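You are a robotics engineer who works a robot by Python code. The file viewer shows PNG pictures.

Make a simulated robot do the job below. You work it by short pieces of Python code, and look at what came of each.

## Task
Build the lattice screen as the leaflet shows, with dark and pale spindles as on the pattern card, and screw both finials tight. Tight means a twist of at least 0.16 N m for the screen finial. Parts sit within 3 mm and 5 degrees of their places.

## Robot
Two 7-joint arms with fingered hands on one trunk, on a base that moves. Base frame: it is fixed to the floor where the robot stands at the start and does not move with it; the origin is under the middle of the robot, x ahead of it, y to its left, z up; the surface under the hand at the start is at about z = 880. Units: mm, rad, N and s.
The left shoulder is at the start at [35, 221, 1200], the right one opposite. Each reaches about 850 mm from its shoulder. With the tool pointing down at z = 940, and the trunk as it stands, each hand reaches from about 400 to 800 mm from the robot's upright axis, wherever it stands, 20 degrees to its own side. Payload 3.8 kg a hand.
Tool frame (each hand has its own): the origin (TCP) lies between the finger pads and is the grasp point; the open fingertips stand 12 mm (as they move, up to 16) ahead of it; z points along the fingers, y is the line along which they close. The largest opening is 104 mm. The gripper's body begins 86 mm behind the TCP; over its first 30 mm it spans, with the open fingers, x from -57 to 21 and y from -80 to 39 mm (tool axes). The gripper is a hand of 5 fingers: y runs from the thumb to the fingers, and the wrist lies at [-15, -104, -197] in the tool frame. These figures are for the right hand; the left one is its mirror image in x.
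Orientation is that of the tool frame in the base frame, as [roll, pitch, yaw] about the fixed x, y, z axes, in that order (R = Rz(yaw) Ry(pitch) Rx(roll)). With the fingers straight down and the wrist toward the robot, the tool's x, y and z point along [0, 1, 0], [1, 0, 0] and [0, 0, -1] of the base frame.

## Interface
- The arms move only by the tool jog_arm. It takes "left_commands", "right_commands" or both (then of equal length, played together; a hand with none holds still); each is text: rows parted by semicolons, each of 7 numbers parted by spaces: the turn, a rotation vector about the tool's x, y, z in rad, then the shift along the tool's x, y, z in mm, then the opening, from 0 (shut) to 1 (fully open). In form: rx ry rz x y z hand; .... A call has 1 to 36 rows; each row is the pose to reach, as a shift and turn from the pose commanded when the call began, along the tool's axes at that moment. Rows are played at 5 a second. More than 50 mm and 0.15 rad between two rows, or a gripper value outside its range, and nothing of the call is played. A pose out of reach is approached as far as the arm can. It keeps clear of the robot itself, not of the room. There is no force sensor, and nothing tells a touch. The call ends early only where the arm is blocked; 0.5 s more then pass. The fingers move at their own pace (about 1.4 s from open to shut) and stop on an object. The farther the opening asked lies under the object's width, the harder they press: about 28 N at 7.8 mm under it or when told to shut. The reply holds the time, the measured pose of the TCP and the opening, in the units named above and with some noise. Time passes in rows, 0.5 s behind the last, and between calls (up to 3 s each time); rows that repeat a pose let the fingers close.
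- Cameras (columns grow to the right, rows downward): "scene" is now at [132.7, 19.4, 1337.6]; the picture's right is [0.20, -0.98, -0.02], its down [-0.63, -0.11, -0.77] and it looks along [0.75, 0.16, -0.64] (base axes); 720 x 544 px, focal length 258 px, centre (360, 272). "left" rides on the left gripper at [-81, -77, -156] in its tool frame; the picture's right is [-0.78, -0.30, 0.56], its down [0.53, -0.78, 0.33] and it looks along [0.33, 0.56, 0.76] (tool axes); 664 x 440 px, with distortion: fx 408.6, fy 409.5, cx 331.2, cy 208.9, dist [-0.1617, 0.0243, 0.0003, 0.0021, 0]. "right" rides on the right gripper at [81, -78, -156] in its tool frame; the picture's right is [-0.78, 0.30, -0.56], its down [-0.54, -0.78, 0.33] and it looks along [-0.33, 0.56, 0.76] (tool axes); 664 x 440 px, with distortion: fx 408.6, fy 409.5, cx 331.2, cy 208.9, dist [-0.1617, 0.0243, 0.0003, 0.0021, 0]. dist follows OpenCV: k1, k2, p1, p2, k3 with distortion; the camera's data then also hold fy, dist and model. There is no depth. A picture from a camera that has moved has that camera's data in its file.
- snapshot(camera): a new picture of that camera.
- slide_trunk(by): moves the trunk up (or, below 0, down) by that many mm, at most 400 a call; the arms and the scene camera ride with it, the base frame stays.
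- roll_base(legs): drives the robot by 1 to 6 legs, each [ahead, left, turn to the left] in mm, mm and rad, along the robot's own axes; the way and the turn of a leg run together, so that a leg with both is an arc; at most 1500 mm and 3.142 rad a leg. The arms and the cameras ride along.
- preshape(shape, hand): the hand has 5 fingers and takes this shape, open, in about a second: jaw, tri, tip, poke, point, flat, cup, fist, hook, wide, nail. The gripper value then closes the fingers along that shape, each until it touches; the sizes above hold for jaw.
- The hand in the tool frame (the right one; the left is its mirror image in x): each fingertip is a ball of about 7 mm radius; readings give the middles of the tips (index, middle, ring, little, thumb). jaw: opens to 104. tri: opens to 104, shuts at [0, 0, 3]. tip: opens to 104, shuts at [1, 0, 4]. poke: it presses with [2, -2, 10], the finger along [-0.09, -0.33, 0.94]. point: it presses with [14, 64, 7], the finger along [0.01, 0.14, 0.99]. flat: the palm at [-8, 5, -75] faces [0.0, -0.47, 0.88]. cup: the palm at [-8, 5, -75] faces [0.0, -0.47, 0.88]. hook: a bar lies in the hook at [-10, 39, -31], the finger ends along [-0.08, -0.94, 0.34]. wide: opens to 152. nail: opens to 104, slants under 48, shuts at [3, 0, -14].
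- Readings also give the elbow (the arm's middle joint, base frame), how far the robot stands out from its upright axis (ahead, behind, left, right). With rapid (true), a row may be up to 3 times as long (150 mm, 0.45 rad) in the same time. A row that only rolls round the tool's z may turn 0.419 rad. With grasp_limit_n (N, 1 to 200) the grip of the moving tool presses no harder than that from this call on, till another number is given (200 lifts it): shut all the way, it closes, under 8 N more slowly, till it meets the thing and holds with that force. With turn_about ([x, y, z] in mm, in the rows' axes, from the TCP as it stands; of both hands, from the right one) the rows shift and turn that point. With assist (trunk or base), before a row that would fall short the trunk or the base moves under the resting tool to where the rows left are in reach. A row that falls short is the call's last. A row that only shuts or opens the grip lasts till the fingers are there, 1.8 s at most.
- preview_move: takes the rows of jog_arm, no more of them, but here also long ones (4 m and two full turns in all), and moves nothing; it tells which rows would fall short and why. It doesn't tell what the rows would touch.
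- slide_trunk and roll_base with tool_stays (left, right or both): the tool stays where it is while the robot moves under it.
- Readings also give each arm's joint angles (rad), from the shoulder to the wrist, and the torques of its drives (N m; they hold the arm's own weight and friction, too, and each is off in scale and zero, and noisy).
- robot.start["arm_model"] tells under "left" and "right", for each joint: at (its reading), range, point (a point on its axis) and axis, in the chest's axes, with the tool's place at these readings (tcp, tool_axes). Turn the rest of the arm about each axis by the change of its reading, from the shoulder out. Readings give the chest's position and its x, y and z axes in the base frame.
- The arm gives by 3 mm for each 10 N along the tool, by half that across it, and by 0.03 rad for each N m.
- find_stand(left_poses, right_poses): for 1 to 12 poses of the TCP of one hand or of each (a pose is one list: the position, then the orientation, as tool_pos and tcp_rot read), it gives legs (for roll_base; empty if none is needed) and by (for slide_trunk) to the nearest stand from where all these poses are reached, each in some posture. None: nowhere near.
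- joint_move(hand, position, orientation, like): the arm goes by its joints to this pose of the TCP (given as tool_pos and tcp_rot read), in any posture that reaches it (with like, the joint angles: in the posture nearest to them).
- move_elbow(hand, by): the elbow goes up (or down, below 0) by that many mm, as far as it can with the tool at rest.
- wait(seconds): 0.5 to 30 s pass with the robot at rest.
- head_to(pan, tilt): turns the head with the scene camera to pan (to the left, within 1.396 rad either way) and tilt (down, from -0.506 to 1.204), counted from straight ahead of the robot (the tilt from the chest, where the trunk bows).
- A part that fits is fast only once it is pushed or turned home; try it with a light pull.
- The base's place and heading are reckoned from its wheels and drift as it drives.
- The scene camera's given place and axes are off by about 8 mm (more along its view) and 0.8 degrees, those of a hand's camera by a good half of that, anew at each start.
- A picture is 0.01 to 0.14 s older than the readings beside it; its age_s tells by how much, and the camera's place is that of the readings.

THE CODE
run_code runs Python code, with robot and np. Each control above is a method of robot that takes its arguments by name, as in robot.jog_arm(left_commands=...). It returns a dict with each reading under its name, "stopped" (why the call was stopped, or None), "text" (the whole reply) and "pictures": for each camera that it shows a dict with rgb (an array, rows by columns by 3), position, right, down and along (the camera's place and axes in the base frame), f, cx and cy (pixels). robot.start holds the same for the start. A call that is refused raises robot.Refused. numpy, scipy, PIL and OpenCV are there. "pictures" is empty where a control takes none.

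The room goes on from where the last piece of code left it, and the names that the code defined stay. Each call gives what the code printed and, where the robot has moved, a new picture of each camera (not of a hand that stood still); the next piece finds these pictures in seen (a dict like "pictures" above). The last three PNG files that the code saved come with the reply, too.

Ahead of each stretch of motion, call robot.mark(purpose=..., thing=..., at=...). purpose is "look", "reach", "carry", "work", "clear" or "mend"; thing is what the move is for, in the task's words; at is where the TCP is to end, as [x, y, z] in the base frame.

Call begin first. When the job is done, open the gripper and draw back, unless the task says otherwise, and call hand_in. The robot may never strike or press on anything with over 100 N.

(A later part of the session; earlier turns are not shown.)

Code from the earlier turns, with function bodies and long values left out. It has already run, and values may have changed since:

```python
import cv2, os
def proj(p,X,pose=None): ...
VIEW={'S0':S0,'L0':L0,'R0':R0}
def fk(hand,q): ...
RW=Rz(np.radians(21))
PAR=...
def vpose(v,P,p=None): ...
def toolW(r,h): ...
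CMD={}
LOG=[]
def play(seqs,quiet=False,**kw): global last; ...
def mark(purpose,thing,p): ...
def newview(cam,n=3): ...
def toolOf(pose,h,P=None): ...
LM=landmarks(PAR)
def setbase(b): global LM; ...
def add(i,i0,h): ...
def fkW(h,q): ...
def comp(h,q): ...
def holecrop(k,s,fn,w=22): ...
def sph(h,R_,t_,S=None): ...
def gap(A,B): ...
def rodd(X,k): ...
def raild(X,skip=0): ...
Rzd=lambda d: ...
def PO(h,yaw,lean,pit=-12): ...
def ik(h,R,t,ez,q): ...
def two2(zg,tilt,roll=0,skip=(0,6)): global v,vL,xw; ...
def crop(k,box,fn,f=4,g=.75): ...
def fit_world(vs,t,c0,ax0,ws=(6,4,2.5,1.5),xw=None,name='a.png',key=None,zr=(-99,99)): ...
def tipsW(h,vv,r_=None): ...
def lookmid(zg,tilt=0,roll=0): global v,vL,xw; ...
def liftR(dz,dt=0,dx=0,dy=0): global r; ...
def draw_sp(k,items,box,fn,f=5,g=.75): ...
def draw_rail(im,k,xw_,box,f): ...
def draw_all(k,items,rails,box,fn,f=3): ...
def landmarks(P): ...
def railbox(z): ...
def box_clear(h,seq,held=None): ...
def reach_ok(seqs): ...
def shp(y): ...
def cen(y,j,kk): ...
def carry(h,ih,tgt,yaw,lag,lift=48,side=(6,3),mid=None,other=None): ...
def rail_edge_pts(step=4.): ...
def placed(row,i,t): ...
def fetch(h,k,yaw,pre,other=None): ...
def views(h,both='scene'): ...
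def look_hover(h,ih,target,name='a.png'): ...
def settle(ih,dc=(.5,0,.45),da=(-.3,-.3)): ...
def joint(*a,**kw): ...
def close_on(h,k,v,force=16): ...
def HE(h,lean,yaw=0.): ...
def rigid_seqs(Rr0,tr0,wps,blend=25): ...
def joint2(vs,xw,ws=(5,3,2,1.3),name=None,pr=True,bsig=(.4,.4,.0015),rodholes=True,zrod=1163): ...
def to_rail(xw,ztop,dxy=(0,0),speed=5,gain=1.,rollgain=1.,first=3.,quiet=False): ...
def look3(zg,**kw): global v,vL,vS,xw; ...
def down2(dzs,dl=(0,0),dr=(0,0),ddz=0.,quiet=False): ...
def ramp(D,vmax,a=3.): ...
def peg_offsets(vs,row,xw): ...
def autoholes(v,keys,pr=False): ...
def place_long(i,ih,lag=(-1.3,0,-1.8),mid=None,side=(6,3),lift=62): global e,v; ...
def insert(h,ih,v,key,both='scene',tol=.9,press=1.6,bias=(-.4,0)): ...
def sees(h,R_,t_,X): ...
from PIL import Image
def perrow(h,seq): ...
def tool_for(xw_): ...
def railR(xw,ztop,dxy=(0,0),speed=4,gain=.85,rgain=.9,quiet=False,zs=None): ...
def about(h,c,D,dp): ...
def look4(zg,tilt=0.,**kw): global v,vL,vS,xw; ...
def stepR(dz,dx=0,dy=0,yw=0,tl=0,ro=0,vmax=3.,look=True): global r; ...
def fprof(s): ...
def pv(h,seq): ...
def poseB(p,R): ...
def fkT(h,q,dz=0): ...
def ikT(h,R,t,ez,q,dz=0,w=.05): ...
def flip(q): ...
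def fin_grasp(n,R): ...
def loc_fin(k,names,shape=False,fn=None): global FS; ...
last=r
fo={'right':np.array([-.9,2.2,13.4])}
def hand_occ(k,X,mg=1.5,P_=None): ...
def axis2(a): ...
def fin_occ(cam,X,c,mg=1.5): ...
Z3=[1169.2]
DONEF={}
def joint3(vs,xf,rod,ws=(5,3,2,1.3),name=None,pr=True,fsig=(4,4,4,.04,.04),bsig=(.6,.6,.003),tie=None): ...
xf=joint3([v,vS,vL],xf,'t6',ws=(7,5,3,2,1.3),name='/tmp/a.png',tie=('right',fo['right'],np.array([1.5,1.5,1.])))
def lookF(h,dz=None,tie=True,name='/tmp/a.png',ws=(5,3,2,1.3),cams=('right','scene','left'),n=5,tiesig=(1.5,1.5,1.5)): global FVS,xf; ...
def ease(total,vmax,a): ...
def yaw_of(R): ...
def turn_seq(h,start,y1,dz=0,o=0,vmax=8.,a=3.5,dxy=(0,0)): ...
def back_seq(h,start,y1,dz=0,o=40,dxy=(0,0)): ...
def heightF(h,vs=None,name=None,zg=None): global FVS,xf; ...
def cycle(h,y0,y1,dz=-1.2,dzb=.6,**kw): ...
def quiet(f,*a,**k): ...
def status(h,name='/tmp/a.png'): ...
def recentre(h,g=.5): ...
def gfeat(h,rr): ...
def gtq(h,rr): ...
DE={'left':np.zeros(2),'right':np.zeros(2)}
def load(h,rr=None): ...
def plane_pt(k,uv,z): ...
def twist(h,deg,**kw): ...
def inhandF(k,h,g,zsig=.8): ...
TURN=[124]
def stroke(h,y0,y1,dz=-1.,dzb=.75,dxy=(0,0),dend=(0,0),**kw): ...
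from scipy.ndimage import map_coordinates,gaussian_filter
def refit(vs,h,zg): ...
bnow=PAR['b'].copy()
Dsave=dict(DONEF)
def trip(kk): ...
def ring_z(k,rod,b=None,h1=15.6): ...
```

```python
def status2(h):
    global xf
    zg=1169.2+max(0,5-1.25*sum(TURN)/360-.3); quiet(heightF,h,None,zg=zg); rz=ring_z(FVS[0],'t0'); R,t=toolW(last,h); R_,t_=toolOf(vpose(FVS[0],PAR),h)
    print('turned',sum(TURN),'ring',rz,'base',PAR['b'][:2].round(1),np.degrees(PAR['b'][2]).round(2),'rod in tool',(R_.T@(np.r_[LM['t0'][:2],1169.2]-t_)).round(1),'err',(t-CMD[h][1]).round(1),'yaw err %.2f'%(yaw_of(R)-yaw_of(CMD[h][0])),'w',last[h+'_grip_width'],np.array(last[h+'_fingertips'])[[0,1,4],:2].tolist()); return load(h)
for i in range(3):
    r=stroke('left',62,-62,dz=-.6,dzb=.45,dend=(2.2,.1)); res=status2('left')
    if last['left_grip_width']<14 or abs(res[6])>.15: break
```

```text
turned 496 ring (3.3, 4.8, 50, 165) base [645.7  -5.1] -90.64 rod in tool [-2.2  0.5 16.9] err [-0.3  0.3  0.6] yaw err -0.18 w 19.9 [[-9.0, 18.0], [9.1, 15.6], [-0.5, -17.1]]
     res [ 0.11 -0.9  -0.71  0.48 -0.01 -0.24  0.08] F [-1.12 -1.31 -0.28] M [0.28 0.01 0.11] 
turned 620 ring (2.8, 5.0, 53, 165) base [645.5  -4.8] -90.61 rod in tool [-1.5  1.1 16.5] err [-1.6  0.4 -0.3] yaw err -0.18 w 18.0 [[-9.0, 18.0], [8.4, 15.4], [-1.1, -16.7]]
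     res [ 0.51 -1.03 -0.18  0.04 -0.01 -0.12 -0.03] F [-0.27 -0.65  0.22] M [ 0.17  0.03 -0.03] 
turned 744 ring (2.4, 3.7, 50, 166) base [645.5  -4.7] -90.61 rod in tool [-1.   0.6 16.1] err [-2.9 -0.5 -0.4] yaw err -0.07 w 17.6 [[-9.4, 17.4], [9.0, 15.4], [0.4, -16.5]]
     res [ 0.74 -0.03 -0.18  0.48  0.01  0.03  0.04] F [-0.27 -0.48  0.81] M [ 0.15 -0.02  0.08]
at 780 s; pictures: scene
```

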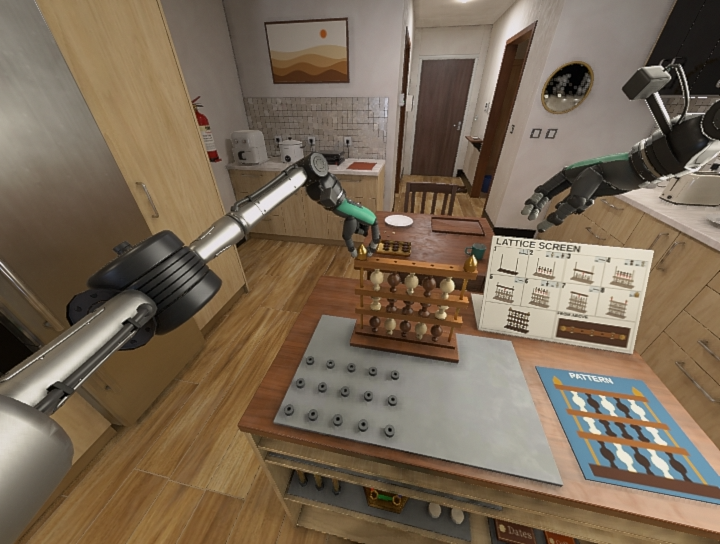

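```python
for i in range(4):
    r=stroke('left',62,-62,dz=-.6,dzb=.55,dend=(2.2,.1)); res=status2('left')
    if last['left_grip_width']<14 or abs(res[6])>.14: break
```

```text
turned 868 ring (2.2, 5.0, 50, 166) base [645.7  -5. ] -90.68 rod in tool [-1.4  0.5 16.4] err [-2.6 -0.3 -0.1] yaw err -0.07 w 16.2 [[-9.4, 17.4], [9.1, 14.9], [-1.2, -17.1]]
     res [ 0.32 -0.47 -0.01  0.05 -0.07 -0.17 -0.06] F [-0.56  0.01  0.39] M [ 0.13 -0.   -0.05] 
turned 992 ring (1.55, 4.6, 51, 166) base [645.7  -5.1] -90.66 rod in tool [-1.4  0.6 16.1] err [-2.4 -0.3 -0.5] yaw err 0.10 w 18.9 [[-9.4, 17.4], [8.2, 16.4], [-0.5, -18.4]]
     res [-0.35 -0.08 -0.43  0.61 -0.03 -0.19 -0.  ] F [-1.15 -0.62 -0.31] M [ 0.16 -0.07  0.04] 
turned 1116 ring (1.45, 5.5, 50, 166) base [645.5  -5.2] -90.68 rod in tool [-1.4  0.8 16.7] err [-2.6 -0.3  0. ] yaw err -0.07 w 18.0 [[-10.3, 16.2], [9.3, 14.4], [-0.1, -17.2]]
     res [-0.04  0.21 -0.61  0.08  0.   -1.03  0.09] F [-4.57  1.16  0.58] M [0.17 0.02 0.04] 
turned 1240 ring (0.65, 4.4, 53, 166) base [645.4  -5.1] -90.6 rod in tool [-2.2  0.9 15.9] err [-0.9 -0.3 -0.5] yaw err -0.24 w 19.2 [[-9.1, 18.0], [10.7, 14.5], [-0.2, -16.8]]
     res [-0.6  -0.35 -0.79  0.73  0.1  -0.6   0.08] F [-3.03 -0.78 -0.55] M [ 0.2  -0.05  0.08]
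at 817 s; pictures: scene
```

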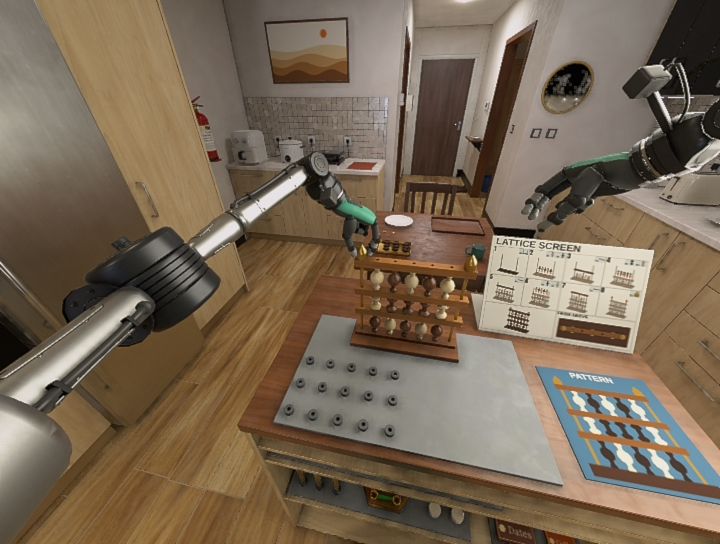

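```python
def part(h,deg,vmax=8.):
    y=yaw_of(CMD[h][0]); d=np.array([2.2,.1])*deg/124; DE[h]=DE[h]+d
    s=turn_seq(h,CMD[h],y-deg,dz=-.5*deg/124,dxy=d,vmax=vmax,a=3.5); TURN.append(deg)
    r=play({h:s},quiet=True); R,t=toolW(r,h); print('turned',sum(TURN),'yaw %.0f'%(y-deg),'yaw err %.2f'%(yaw_of(R)-(y-deg)),'err',(t-CMD[h][1]).round(1),'w',r[h+'_grip_width'],np.array(r[h+'_fingertips'])[[0,1,4],:2].tolist()); return load(h)
r=stroke('left',62,-20,dz=-.35,dzb=.5,dend=np.array([2.2,.1])*82/124); res=status2('left')
if res[6]>-.12 and last['left_grip_width']>14: res=part('left',42); status2('left')
```

```text
turned 1322 ring (0.65, 6.2, 51, -152) base [645.4  -5. ] -90.64 rod in tool [-1.5  0.4 15.7] err [-1.6  1.4 -1.5] yaw err -0.01 w 18.2 [[-8.8, 16.7], [8.9, 15.0], [-1.3, -17.6]]
     res [ 1.13 -0.89  1.42  0.44  0.03  0.56  0.03] F [ 1.21 -1.13  2.3 ] M [-0.02  0.01 -0.05] 
turned 1364 yaw -62 yaw err -0.13 err [-2.   0.7 -0.3] w 17.9 [[-10.6, 16.9], [8.9, 15.1], [-0.2, -16.6]]
     res [ 1.52  1.63  0.3  -0.14 -0.35  0.17 -0.03] F [0.58 1.98 2.09] M [ 0.08 -0.02  0.06] 
turned 1364 ring (0.55, 5.1, 52, 166) base [645.7  -5.1] -90.66 rod in tool [-1.4  0.9 15.7] err [-2.   0.7 -0.3] yaw err -0.13 w 17.9 [[-10.6, 16.9], [8.9, 15.1], [-0.2, -16.6]]
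     res [ 1.52  1.63  0.3  -0.14 -0.35  0.17 -0.03] F [0.58 1.98 2.09] M [ 0.08 -0.02  0.06]
at 827 s; pictures: scene
```

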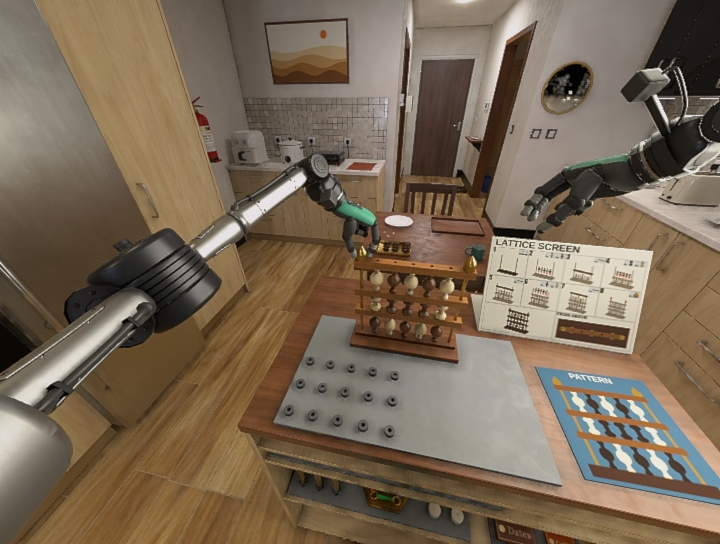

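```python
r=stroke('left',62,32,dz=-.15,dzb=.6,dend=np.array([2.2,.1])*30/124,grasp_limit_n=200); print(r['left_grip_width'],np.array(r['left_fingertips'])[[0,1,4],:2].tolist()); res=load('left')
while res[6]>-.11 and last['left_grip_width']>14 and yaw_of(CMD['left'][0])>-45:
    res=part('left',22,vmax=6)
va=newview('left',4); crop(va,(270,220,400,380),'/tmp/a.png',5)
```

```text
14.7 [[-12.6, 15.0], [11.5, 11.5], [1.8, -16.5]]
     res [ 0.74 -1.59  1.23  0.96  0.26  0.85  0.1 ] F [ 1.65 -2.92  1.39] M [-0.14  0.07 -0.1 ] 
turned 1416 yaw 10 yaw err -0.05 err [-1.8  3.  -1.3] w 15.2 [[-10.1, 16.9], [9.1, 12.1], [-1.7, -17.3]]
     res [ 1.15 -4.16  0.7   2.14  0.97  0.93  0.18] F [-0.46 -6.05  1.29] M [ 0.02  0.06 -0.  ] 
turned 1438 yaw -12 yaw err -0.40 err [-0.9  4.  -1. ] w 15.6 [[-8.7, 17.1], [9.3, 12.2], [0.1, -16.7]]
     res [ 0.01 -4.13  0.94  2.26  1.33  0.6   0.21] F [-1.98 -5.57  1.2 ] M [-0.09  0.1  -0.08] 
turned 1460 yaw -34 yaw err 0.29 err [-0.3  3.5 -0.8] w 15.1 [[-5.1, 17.6], [9.8, 9.7], [-3.3, -16.8]]
     res [-0.52 -4.39  0.41  2.42  1.45 -0.11  0.08] F [-3.89 -5.2   0.76] M [ 0.02  0.03 -0.18] 
turned 1482 yaw -56 yaw err -0.57 err [-0.4 -2.4 -0.6] w 5.2 [[-4.0, -1.0], [10.9, 7.6], [4.3, 2.7]]
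     res [-0.87  0.88 -1.02 -0.49 -0.07 -1.03 -0.06] F [-3.94  2.14 -0.94] M [ 0.   0.  -0.1]
at 840 s; pictures: scene, left, a.png
```

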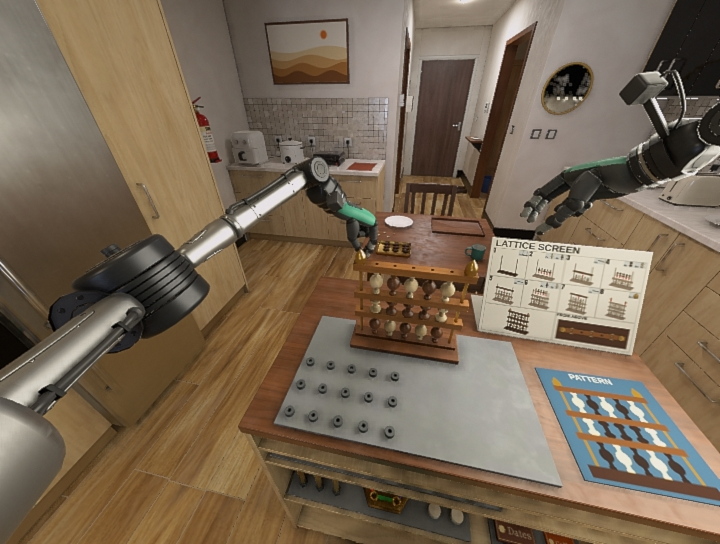

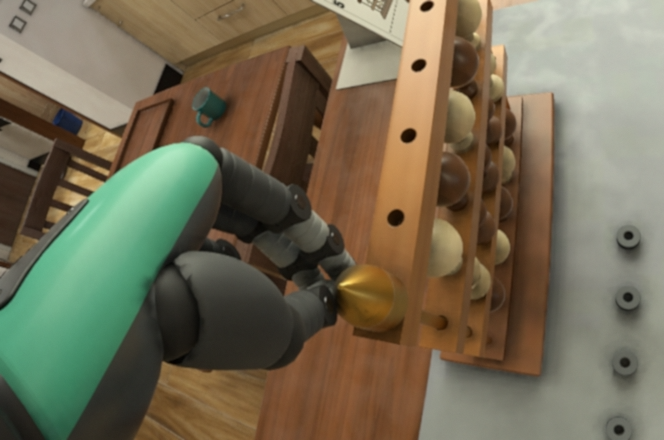

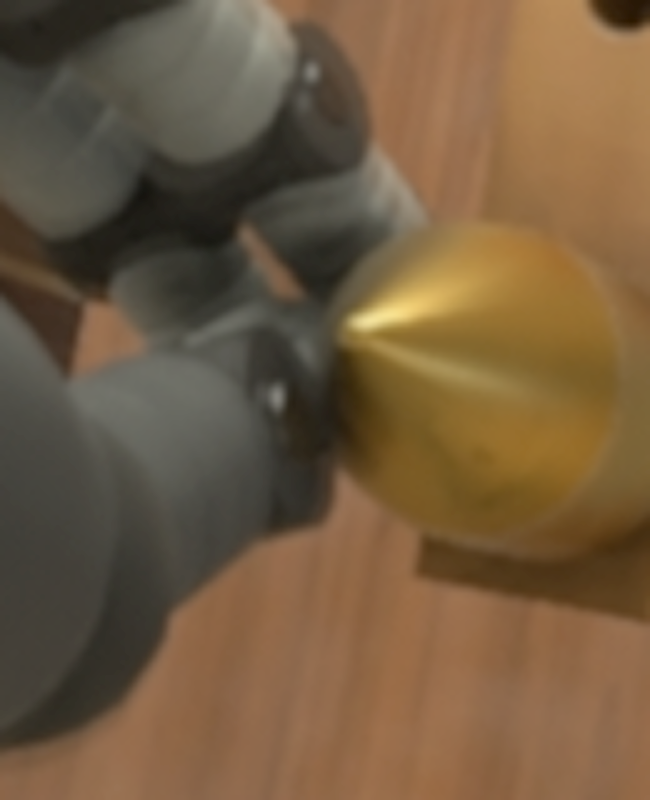

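```python
vS=newview('scene',8); vR=newview('right',6)
for k in (va,vS,vR): PAR['v'+k]=np.zeros(6)
for i,uv in ((1,(396,217)),(2,(409,135)),(3,(419,65))): print(i,plane_pt(va,np.array(uv,float),1171.).round(1),LM['b%d'%i][:2].round(1))
print('apex',plane_pt(va,np.array([345,328])/5+[270,220]-.4,1209.).round(1),LM['t0'].round(1))
R_,t_=toolW(last,'left'); print(t_, (np.array(last['left_fingertips'])[[0,1,4]]@R_.T+t_).round(1))
crop(vS,(335,225,515,375),'/tmp/a.png',6); crop(vR,(0,120,330,400),'/tmp/b.png',3)
```

```text
1 [630.9  81.9] [646.7  82.9]
2 [630.4  37.8] [646.2  38.9]
3 [630.1  -6.2] [645.7  -5.1]
apex [630.1 122. ] [ 647.2  122.8 1181.4]
[ 649.35  122.   1185.9 ] [[ 645.5  120.6 1186.3]
 [ 662.7  121.6 1183.5]
 [ 654.4  122.1 1188.9]]
at 840 s; pictures: a.png, b.png
```

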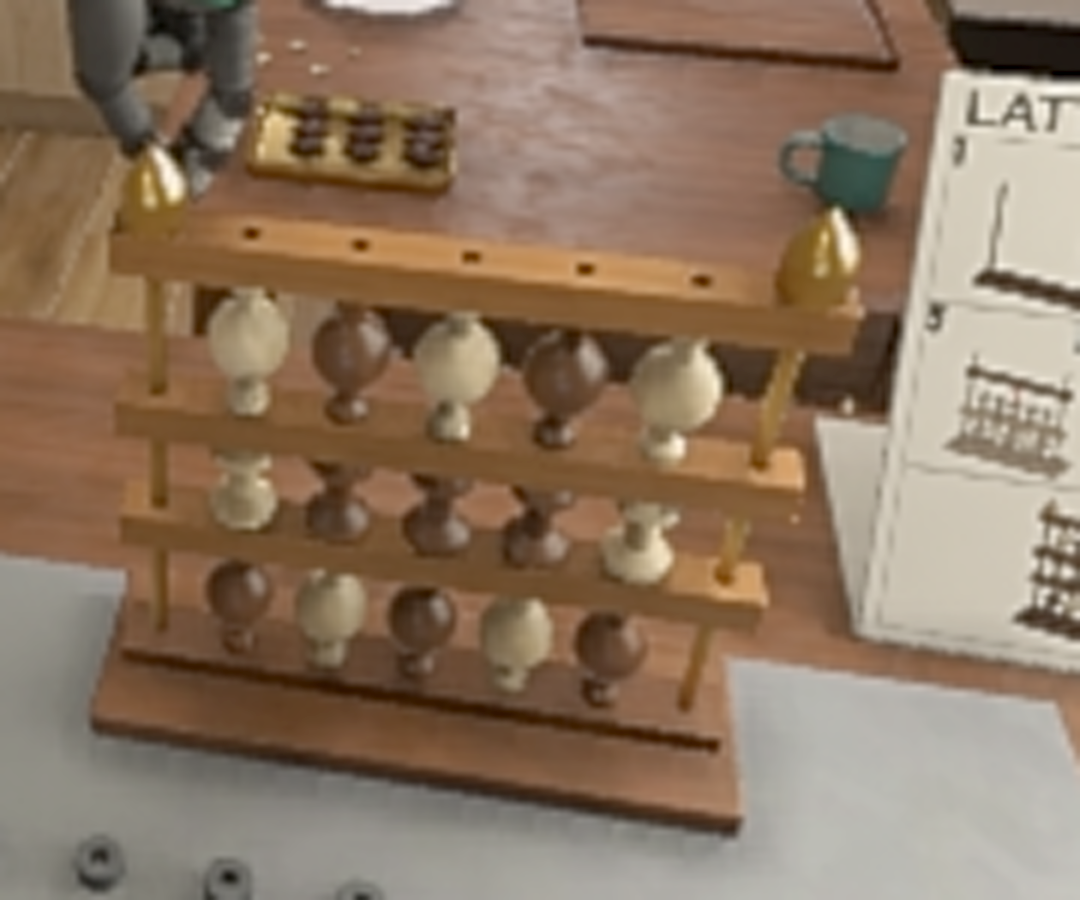

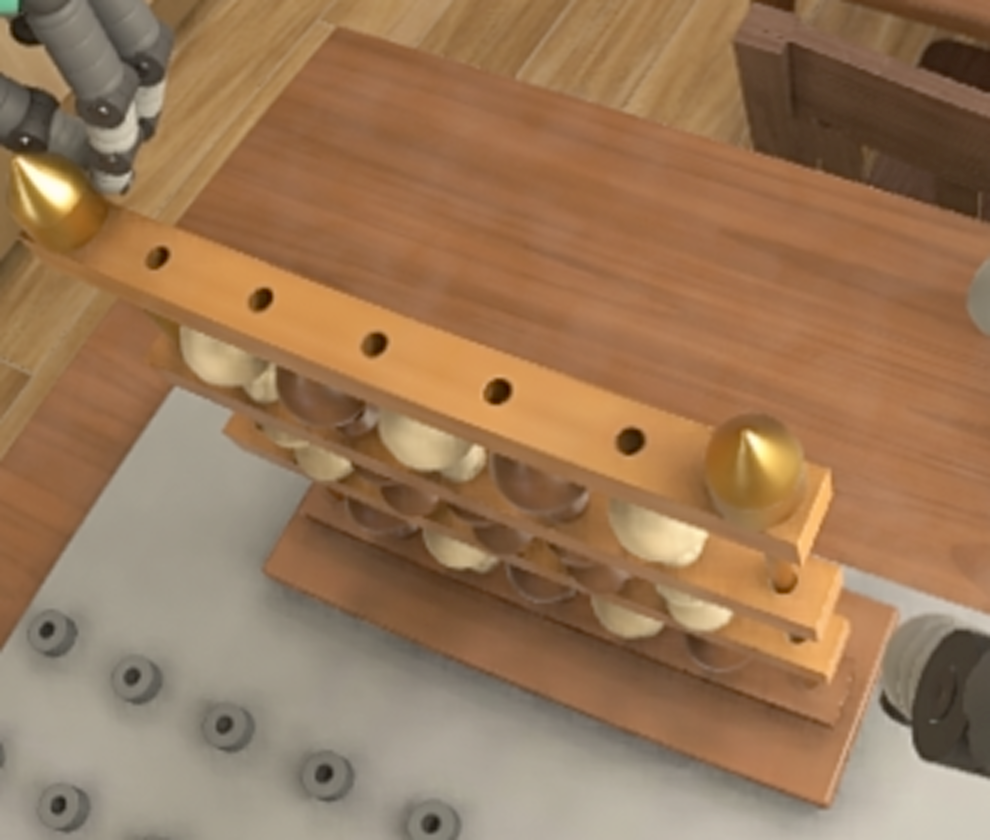

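```python
mark('mend','leaning screen',CMD['left'][1])
Rc,tc=CMD['left']
r=play({'left':[(tc,Rc,o/104) for o in (3.5,7,10.5,14,17.5,21,24.5,28,32,38)]}); res=status2('left')
crop(FVS[1],(335,225,515,375),'/tmp/a.png',6)
```

```text
left at [ 645.99  124.68 1184.  ] err [-3.76  0.29 -2.49] rot [-0.2  -0.07 -0.28] w 35.4 q [ 1.41  0.41 -1.07  0.84  1.54 -1.25 -0.65]
turned 1482 ring (-0.05, 6.9, 61, 171) base [645.3  -5.1] -90.52 rod in tool [-2.2  0.4 15.3] err [-3.8  0.3 -2.5] yaw err -0.28 w 35.4 [[-8.5, 24.9], [8.2, 25.2], [-0.3, -26.4]]
     res [-0.19 -0.32 -0.08 -0.11 -0.01 -0.14  0.03] F [-0.39 -0.06 -0.21] M [0.04 0.04 0.02]
at 843 s; pictures: scene, left, a.png
```

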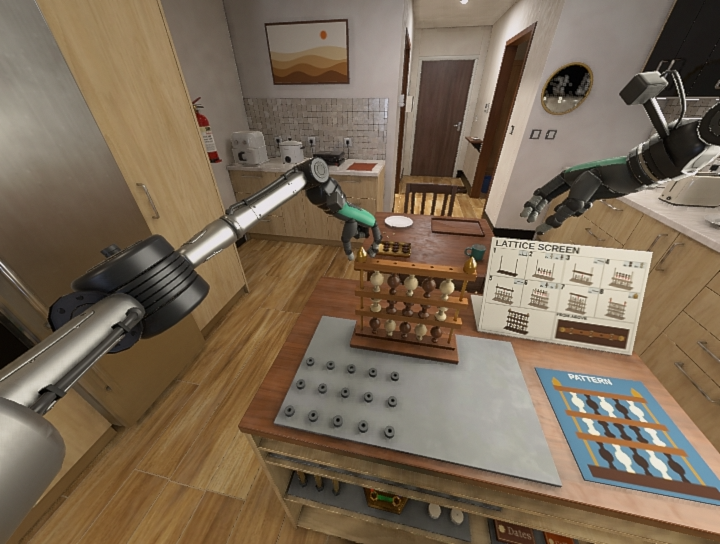

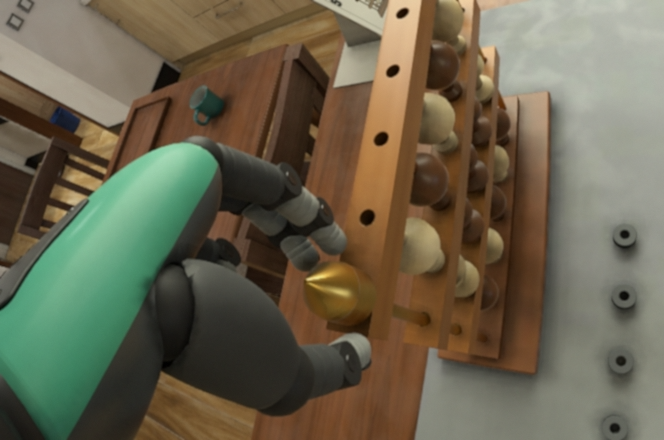

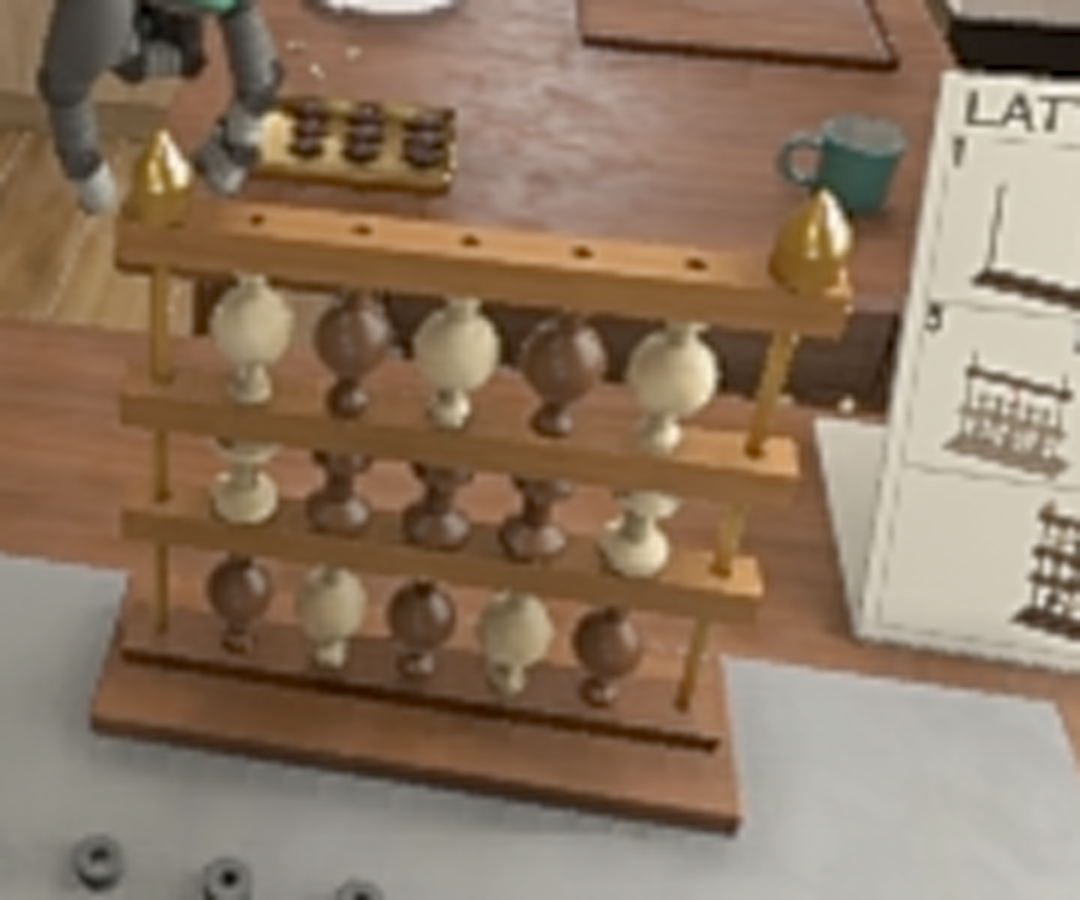

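```python
mark('work','second finial',np.r_[LM['t0'][:2],1185.])
fo['left']=np.array([.5,1.6,15.5]); Rc,tc=CMD['left']; cc=tc+Rc@fo['left']; tgt=LM['t0'][:2]+[1.6,0.]; print(cc,tgt)
s=turn_seq('left',CMD['left'],18,dz=0,o=38,vmax=8.5,a=4.5,dxy=tgt-cc[:2]); s[-1]=(s[-1][0],s[-1][1],33/104)
r=play({'left':s}); res=status2('left'); xf_=joint3(FVS,np.r_[LM['t0'][:2],1169.4,0,0],'t0',ws=(3,2,1.3),fsig=(4,4,.2,.003,.003),name='/tmp/a.png')
```

```text
[ 651.06  123.34 1170.99] [648.03 122.83]
left at [ 645.45  123.28 1184.3 ] err [-1.22  1.42 -2.19] rot [ 0.08 -0.07 -0.31] w 32.2 q [ 1.48  0.43 -1.34  1.23  0.85 -1.41  1.09]
turned 1482 ring (0.45, 6.1, 61, -114) base [645.2  -5.2] -90.47 rod in tool [-0.1  0.4 15.5] err [-1.2  1.4 -2.2] yaw err -0.31 w 32.2 [[-9.1, 23.0], [9.8, 23.8], [0.5, -25.2]]
     res [-0.29  0.09  0.04  0.13 -0.08 -0.09  0.02] F [-0.48  0.11  0.01] M [ 0.04 -0.07  0.05] 
base [645.03  -5.3 ] -90.45 rail3 off [-0.18  0.03]
   L216 edges [(3, 91), (2, 45)] rods [('0', 8)] holes [1, 2] fin [87] dv [-0.04  0.02  0.03] [-0.43  0.21  0.14]
   S118 edges [(3, 195), (2, 142)] rods [('0', 108), ('6', 114)] holes [] fin [22] dv [ 0.01 -0.01 -0.01] [ 0.1  -0.14  0.43]
   R198 edges [(3, 179), (2, 153)] rods [('0', 39), ('6', 28)] holes [1, 2, 3, 4, 5] fin [50] dv [ 0.03  0.1  -0.05] [0.22 0.63 0.59]
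finial bottom - rod top [ -0.08  -0.02 -12.  ] over rail 0.17 tilt [ 0.01 -0.01] sd [0.45 0.46 0.19] [0.17 0.17]
   in tool [-0.08  0.16 15.31] tool-cmd [-0.94  0.76 -1.81] [ 0.02 -0.22 -0.3 ]
at 846 s; pictures: scene, left, a.png
```

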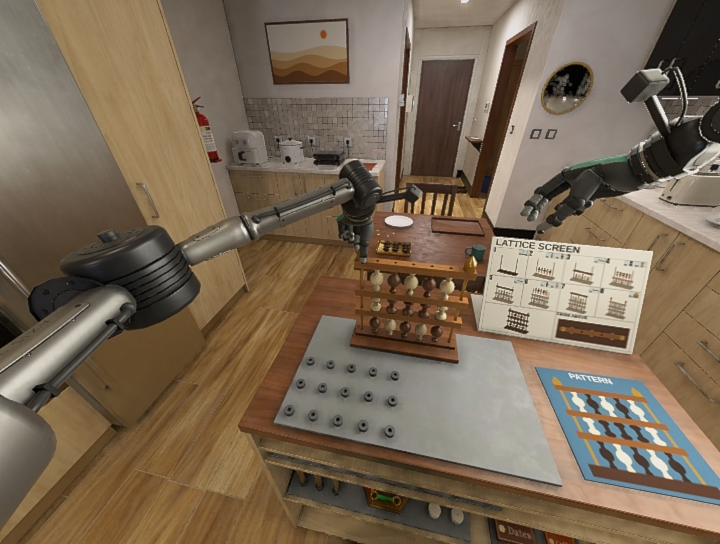

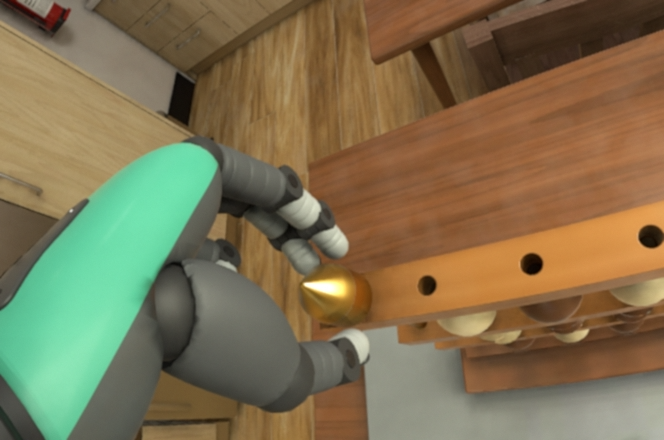

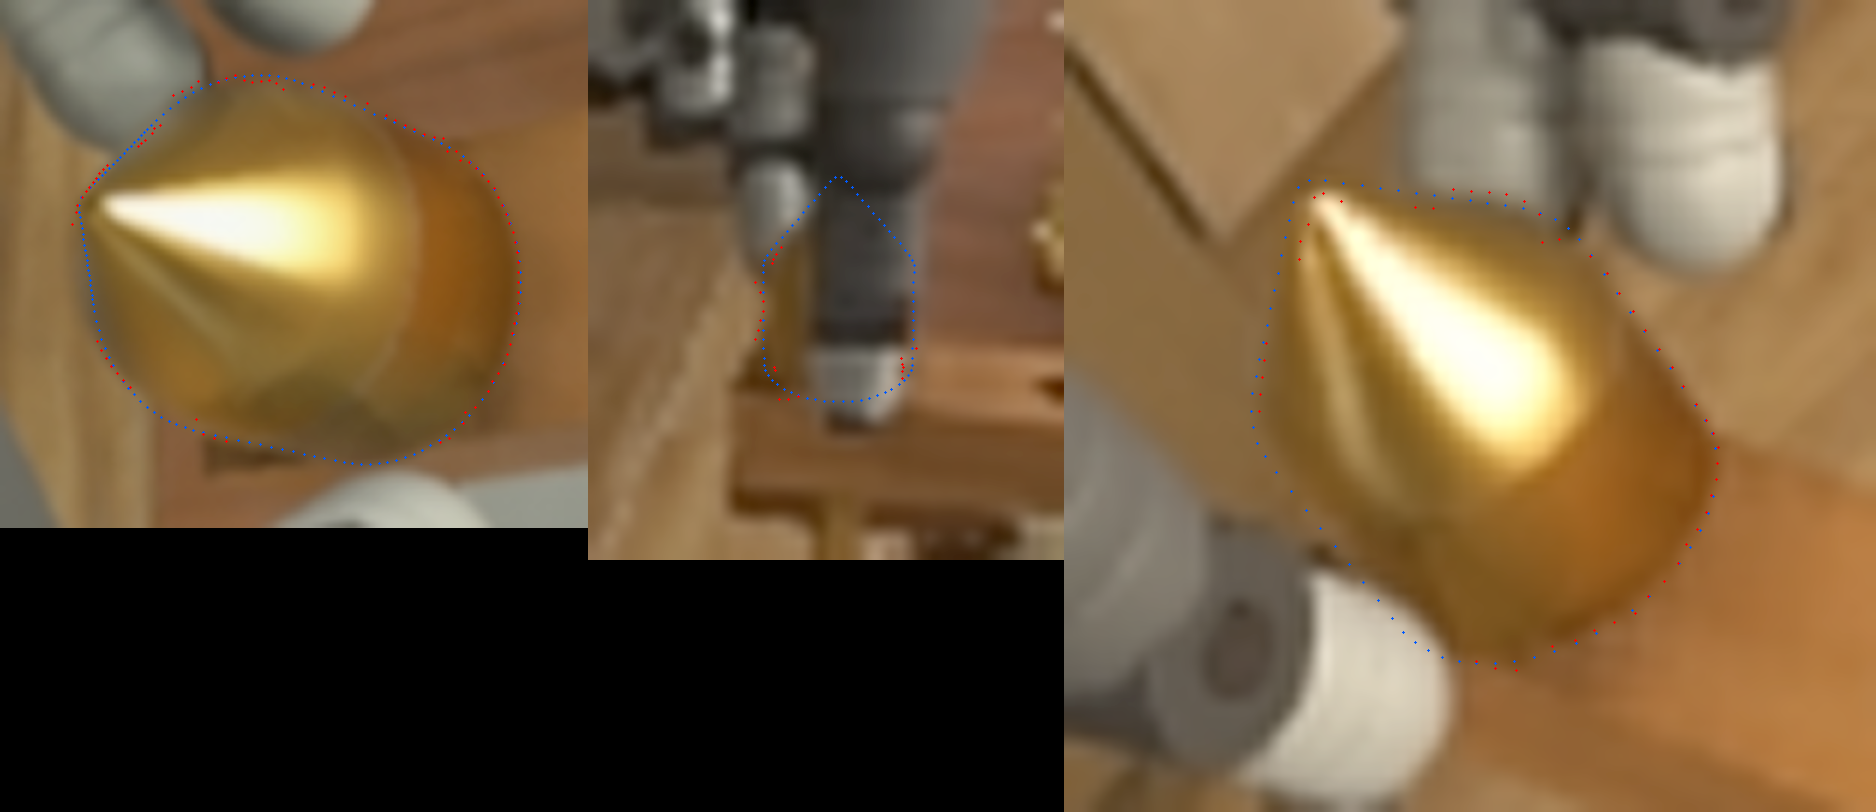

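```python
def wrenchv(h,rr=None):
    rr=rr or last; R_,t_,pts,ax=fk(h,rr[h+'_joint angles']); Ca_=np.array(rr['chest axes']); J=np.c_[np.cross(ax,t_-pts)/1000,ax]
    sg=np.array([.7,.7,.4,.4,.15,.12,.05]); A=np.r_[J/sg[:,None],np.diag([1/20]*3+[1/.15,1/.15,1/1.])]
    M=RW.T@Ca_.T; A[7+3:,3:]=np.diag([1/.15,1/.15,1/1.])@M
    w=np.linalg.lstsq(A,np.r_[(np.array(rr[h+'_joint torques'])-gtq(h,rr))/sg,np.zeros(6)],rcond=None)[0]; C=np.linalg.inv(A.T@A)
    return M@w[:3],M@w[3:],np.sqrt((M@C[3:,3:]@M.T)[2,2])
print('right, tightening:',[round(wrenchv('right',rr)[1][2],2) for c,rr in LOG if 704<rr['clock']<713])
print('right, free strokes:',[round(wrenchv('right',rr)[1][2],2) for c,rr in LOG if 610<rr['clock']<692])
print('left so far:',[round(wrenchv('left',rr)[1][2],2) for c,rr in LOG if 733<rr['clock'] and c['left'] is not None and rr['left_grip_width']<22],wrenchv('left')[2])
fo['left']=np.array([-.1,.6,15.3]); Rc,tc=CMD['left']; tc=tc+[-.3,-.1,-.2]
r=play({'left':[(tc,Rc,27/104),(tc,Rc,0),(tc,Rc,0)]},quiet=True,grasp_limit_n=200); print(r['left_grip_width'],np.array(r['left_fingertips'])[[0,1,4]].tolist()); load('left')
MZ=[wrenchv('left')[1][2]]
for i in range(2):
    twist('left',7); MZ.append(wrenchv('left')[1][2])
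    if MZ[-1]<-.3: break
print(np.round(MZ,2)); va=newview('left',4); crop(va,(270,220,400,380),'/tmp/a.png',5)
```

```text
right, tightening: [np.float64(0.03), np.float64(-0.03), np.float64(-0.01), np.float64(-0.14), np.float64(-0.27), np.float64(-0.33)]
right, free strokes: [np.float64(-0.12), np.float64(0.03), np.float64(-0.02), np.float64(-0.06), np.float64(0.02), np.float64(0.01), np.float64(-0.08), np.float64(-0.03), np.float64(0.04), np.float64(-0.08), np.float64(-0.03)]
left so far: [np.float64(-0.05), np.float64(-0.06), np.float64(-0.16), np.float64(0.08), np.float64(-0.05), np.float64(0.06), np.float64(-0.07), np.float64(-0.0), np.float64(0.03), np.float64(0.04), np.float64(-0.05), np.float64(0.05), np.float64(-0.07), np.float64(-0.01), np.float64(-0.05), np.float64(-0.2), np.float64(-0.11)] 0.09583308703989704
23.1 [[-8.8, 17.4, 3.6], [9.3, 15.7, 3.1], [-0.2, -17.1, 2.1]]
     res [ 0.75  0.39  0.32  0.36 -0.15  0.15  0.04] F [-0.04 -0.03  1.02] M [-0.02 -0.1  -0.  ] 
yaw 11 yaw err -0.02 err [-0.9  2.  -1.7] w 18.6 [[-8.6, 17.0, 4.1], [9.2, 14.1, 2.9], [-3.2, -16.1, 2.0]]
     res [ 1.62 -0.86  0.78  0.33 -0.05  0.4   0.03] F [ 0.82 -1.16  2.02] M [ 0.03  0.04 -0.02] 
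yaw 4 yaw err 0.56 err [-1.5  1.3 -1.8] w 18.5 [[-8.9, 16.3, 4.9], [10.9, 14.8, 2.9], [-3.0, -16.5, 2.1]]
     res [ 1.05 -0.97  0.48  0.23  0.01  0.13 -0.09] F [-0.07 -0.71  1.51] M [ 0.11  0.08 -0.07] 
[ 0.01 -0.04 -0.11]
at 850 s; pictures: scene, left, a.png
```

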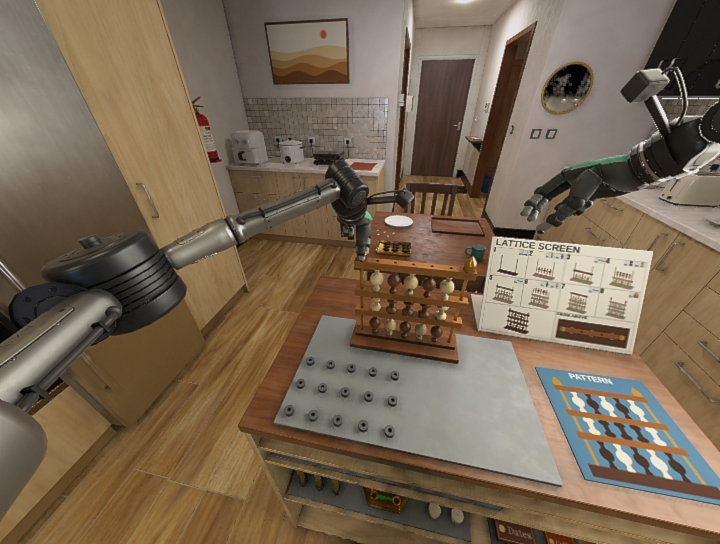

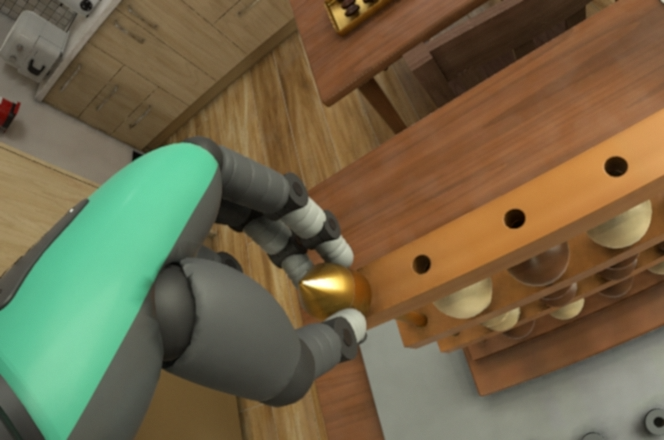

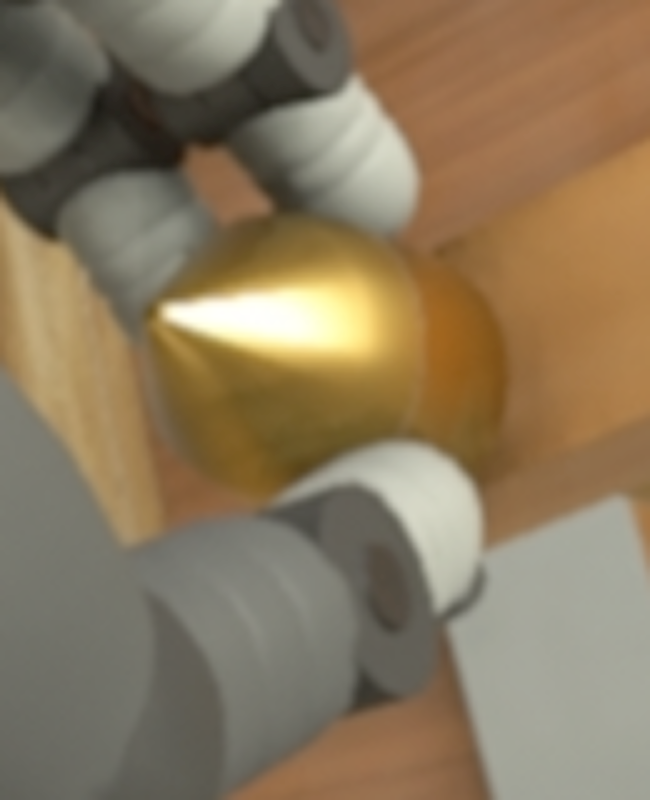

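```python
for i in range(3):
    twist('left',7); F,M,_=wrenchv('left'); MZ.append(M[2]); T=np.array(last['left_fingertips'])
    if M[2]<-.28 or np.hypot(F[0],F[1])>4 or abs(T[0,1]-T[1,1])>5.5: break
print(np.round(MZ,2)); vb=newview('left',4)
Image.fromarray(np.hstack([cv2.resize(VIEW[k]['rgb'][220:380,270:400],None,fx=5,fy=5,interpolation=cv2.INTER_CUBIC) for k in(va,vb)])).save('/tmp/a.png')
```

```text
yaw -3 yaw err 0.40 err [-2.   1.4 -2.9] w 18.5 [[-8.3, 17.7, 4.8], [10.9, 14.8, 2.9], [-0.9, -15.9, 2.4]]
     res [ 2.59 -0.41  1.31  1.2  -0.    0.5  -0.19] F [-0.9  -0.79  3.9 ] M [ 0.06 -0.09 -0.26] 
[ 0.01 -0.04 -0.11 -0.3 ]
at 851 s; pictures: scene, left, a.png
```

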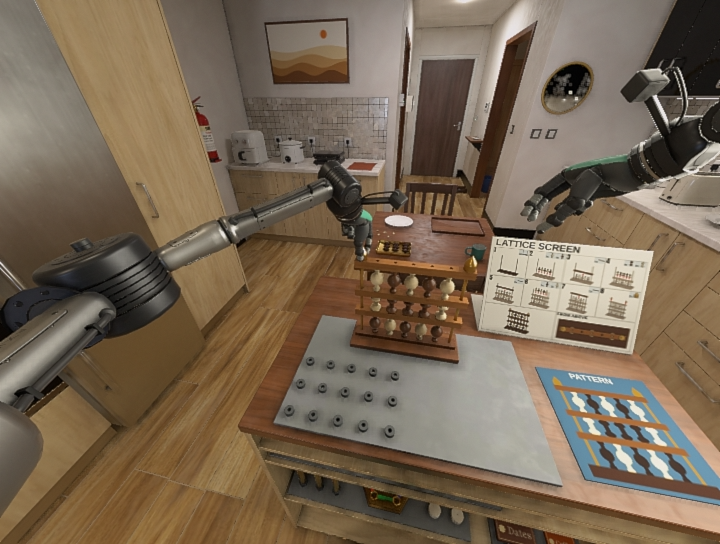

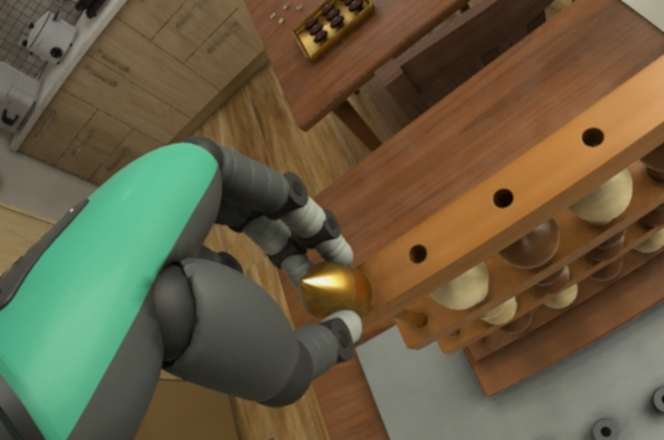

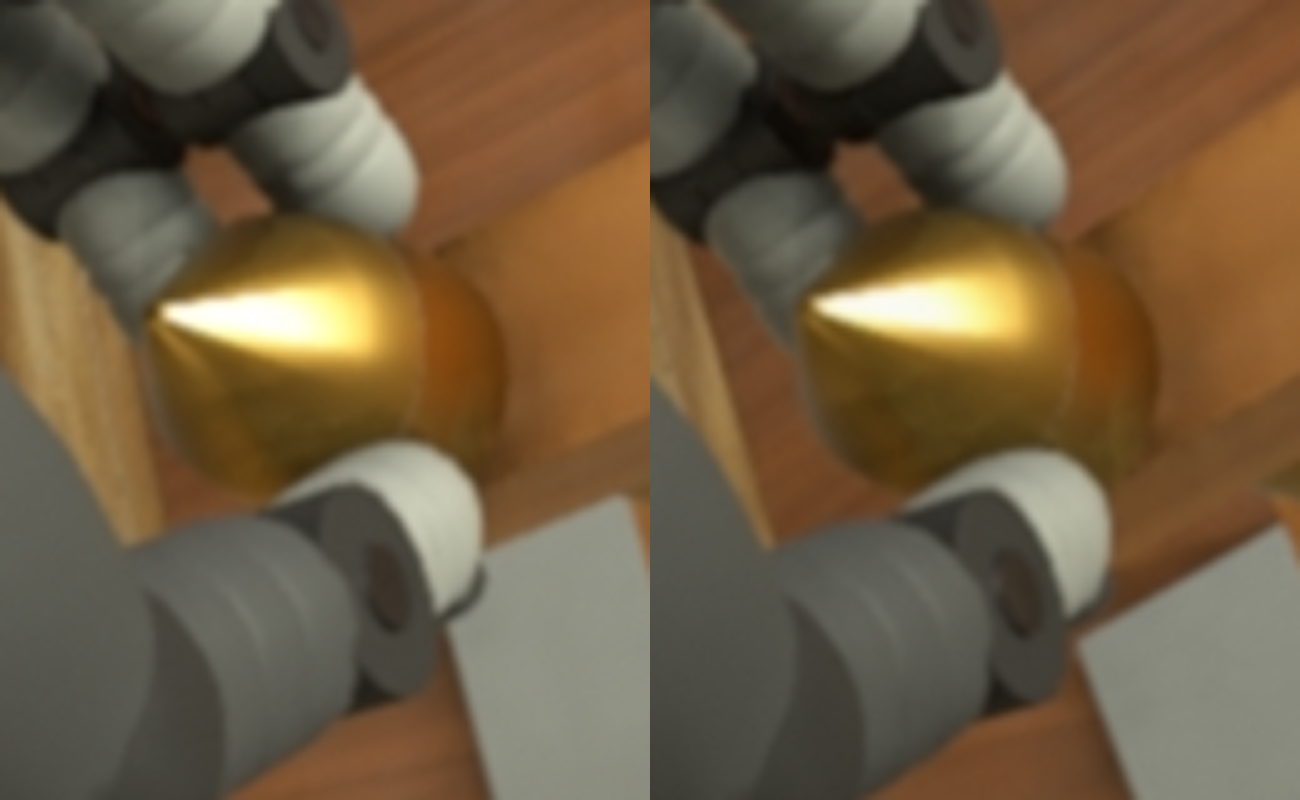

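```python
twist('left',6); F,M,_=wrenchv('left'); MZ.append(M[2]); print(np.round(MZ,2),F); va=newview('left',4)
Image.fromarray(np.hstack([cv2.resize(VIEW[k]['rgb'][220:380,270:400],None,fx=5,fy=5,interpolation=cv2.INTER_CUBIC) for k in(vb,va)])).save('/tmp/a.png')
```

```text
yaw -9 yaw err 0.16 err [-0.5  2.7 -0.7] w 13.8 [[-7.7, 8.9, 0.5], [8.2, 8.4, 2.1], [10.0, 3.1, -5.5]]
     res [ 0.51 -0.5  -0.15  0.69  0.4  -0.59 -0.07] F [-4.27  0.24  1.36] M [0.1  0.03 0.01] 
[ 0.01 -0.04 -0.11 -0.3  -0.01] [-4.43  0.47  1.33]
at 853 s; pictures: scene, left, a.png
```

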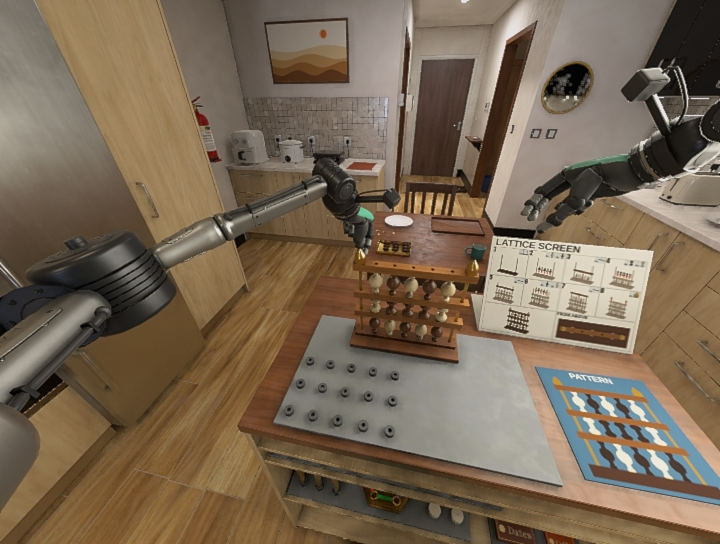

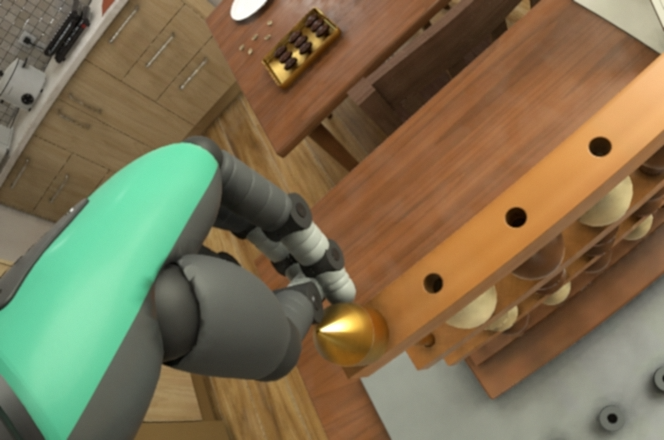

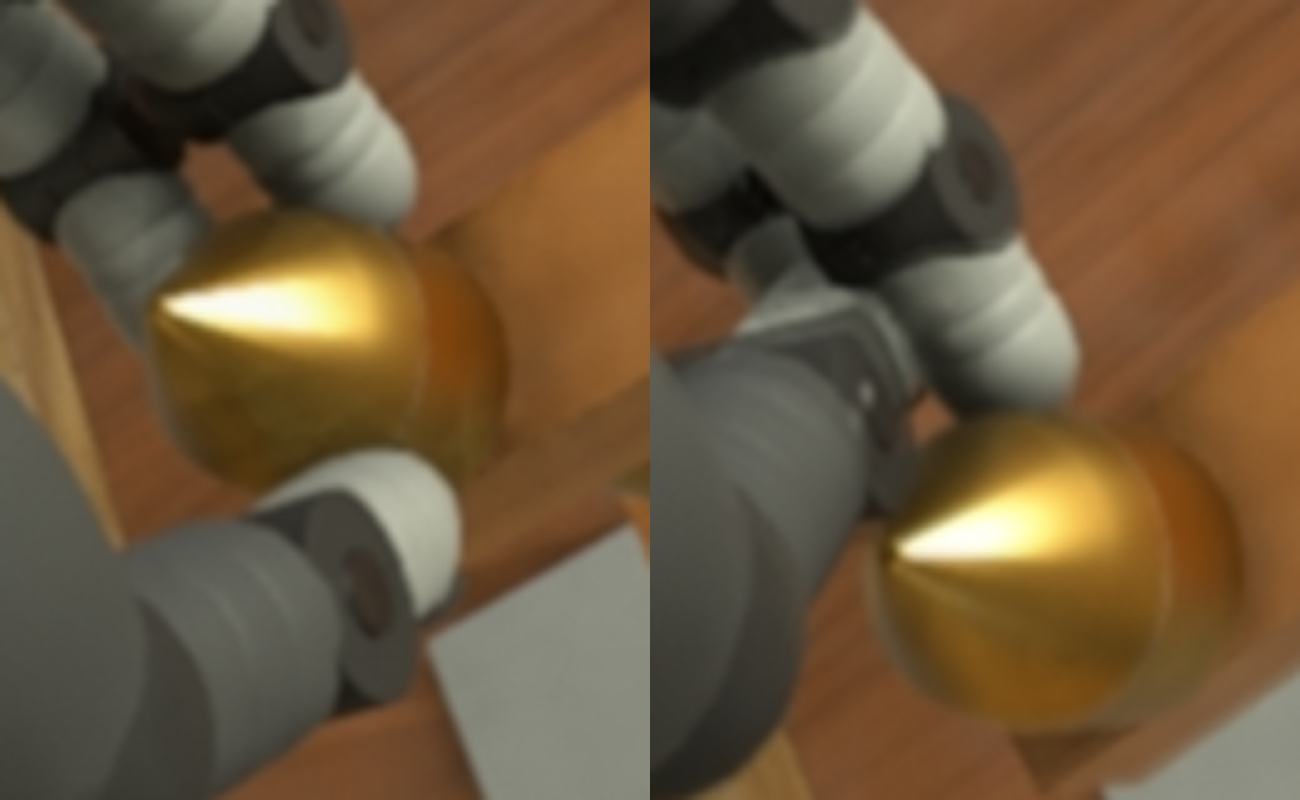

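```python
vS=newview('scene',8); vR=newview('right',6)
for k in (va,vS,vR): PAR['v'+k]=np.zeros(6)
for i,uv in ((1,(434,283)),(2,(516,217)),(3,(600,147))): print(i,plane_pt(va,np.array(uv,float),1171.).round(1),LM['b%d'%i][:2].round(1))
print('apex',plane_pt(va,np.array([892-650,550])/5+[270,220]-.4,1209.).round(1),LM['t0'].round(1))
R_,t_=toolW(last,'left'); print(t_, (np.array(last['left_fingertips'])@R_.T+t_).round(1))
crop(vR,(0,120,160,260),'/tmp/b.png',6)
```

```text
1 [626.   82.7] [645.7  82.7]
2 [626.   38.8] [645.4  38.7]
3 [625.5  -5.3] [645.   -5.3]
apex [624.6 122.5] [ 646.   122.6 1181.4]
[ 645.89  124.72 1185.6 ] [[ 653.5  115.7 1185.1]
 [ 655.5  131.5 1183.5]
 [ 644.5  149.8 1251.6]
 [ 646.8  161.6 1255.3]
 [ 650.5  134.1 1191.1]]
at 853 s; pictures: b.png
```

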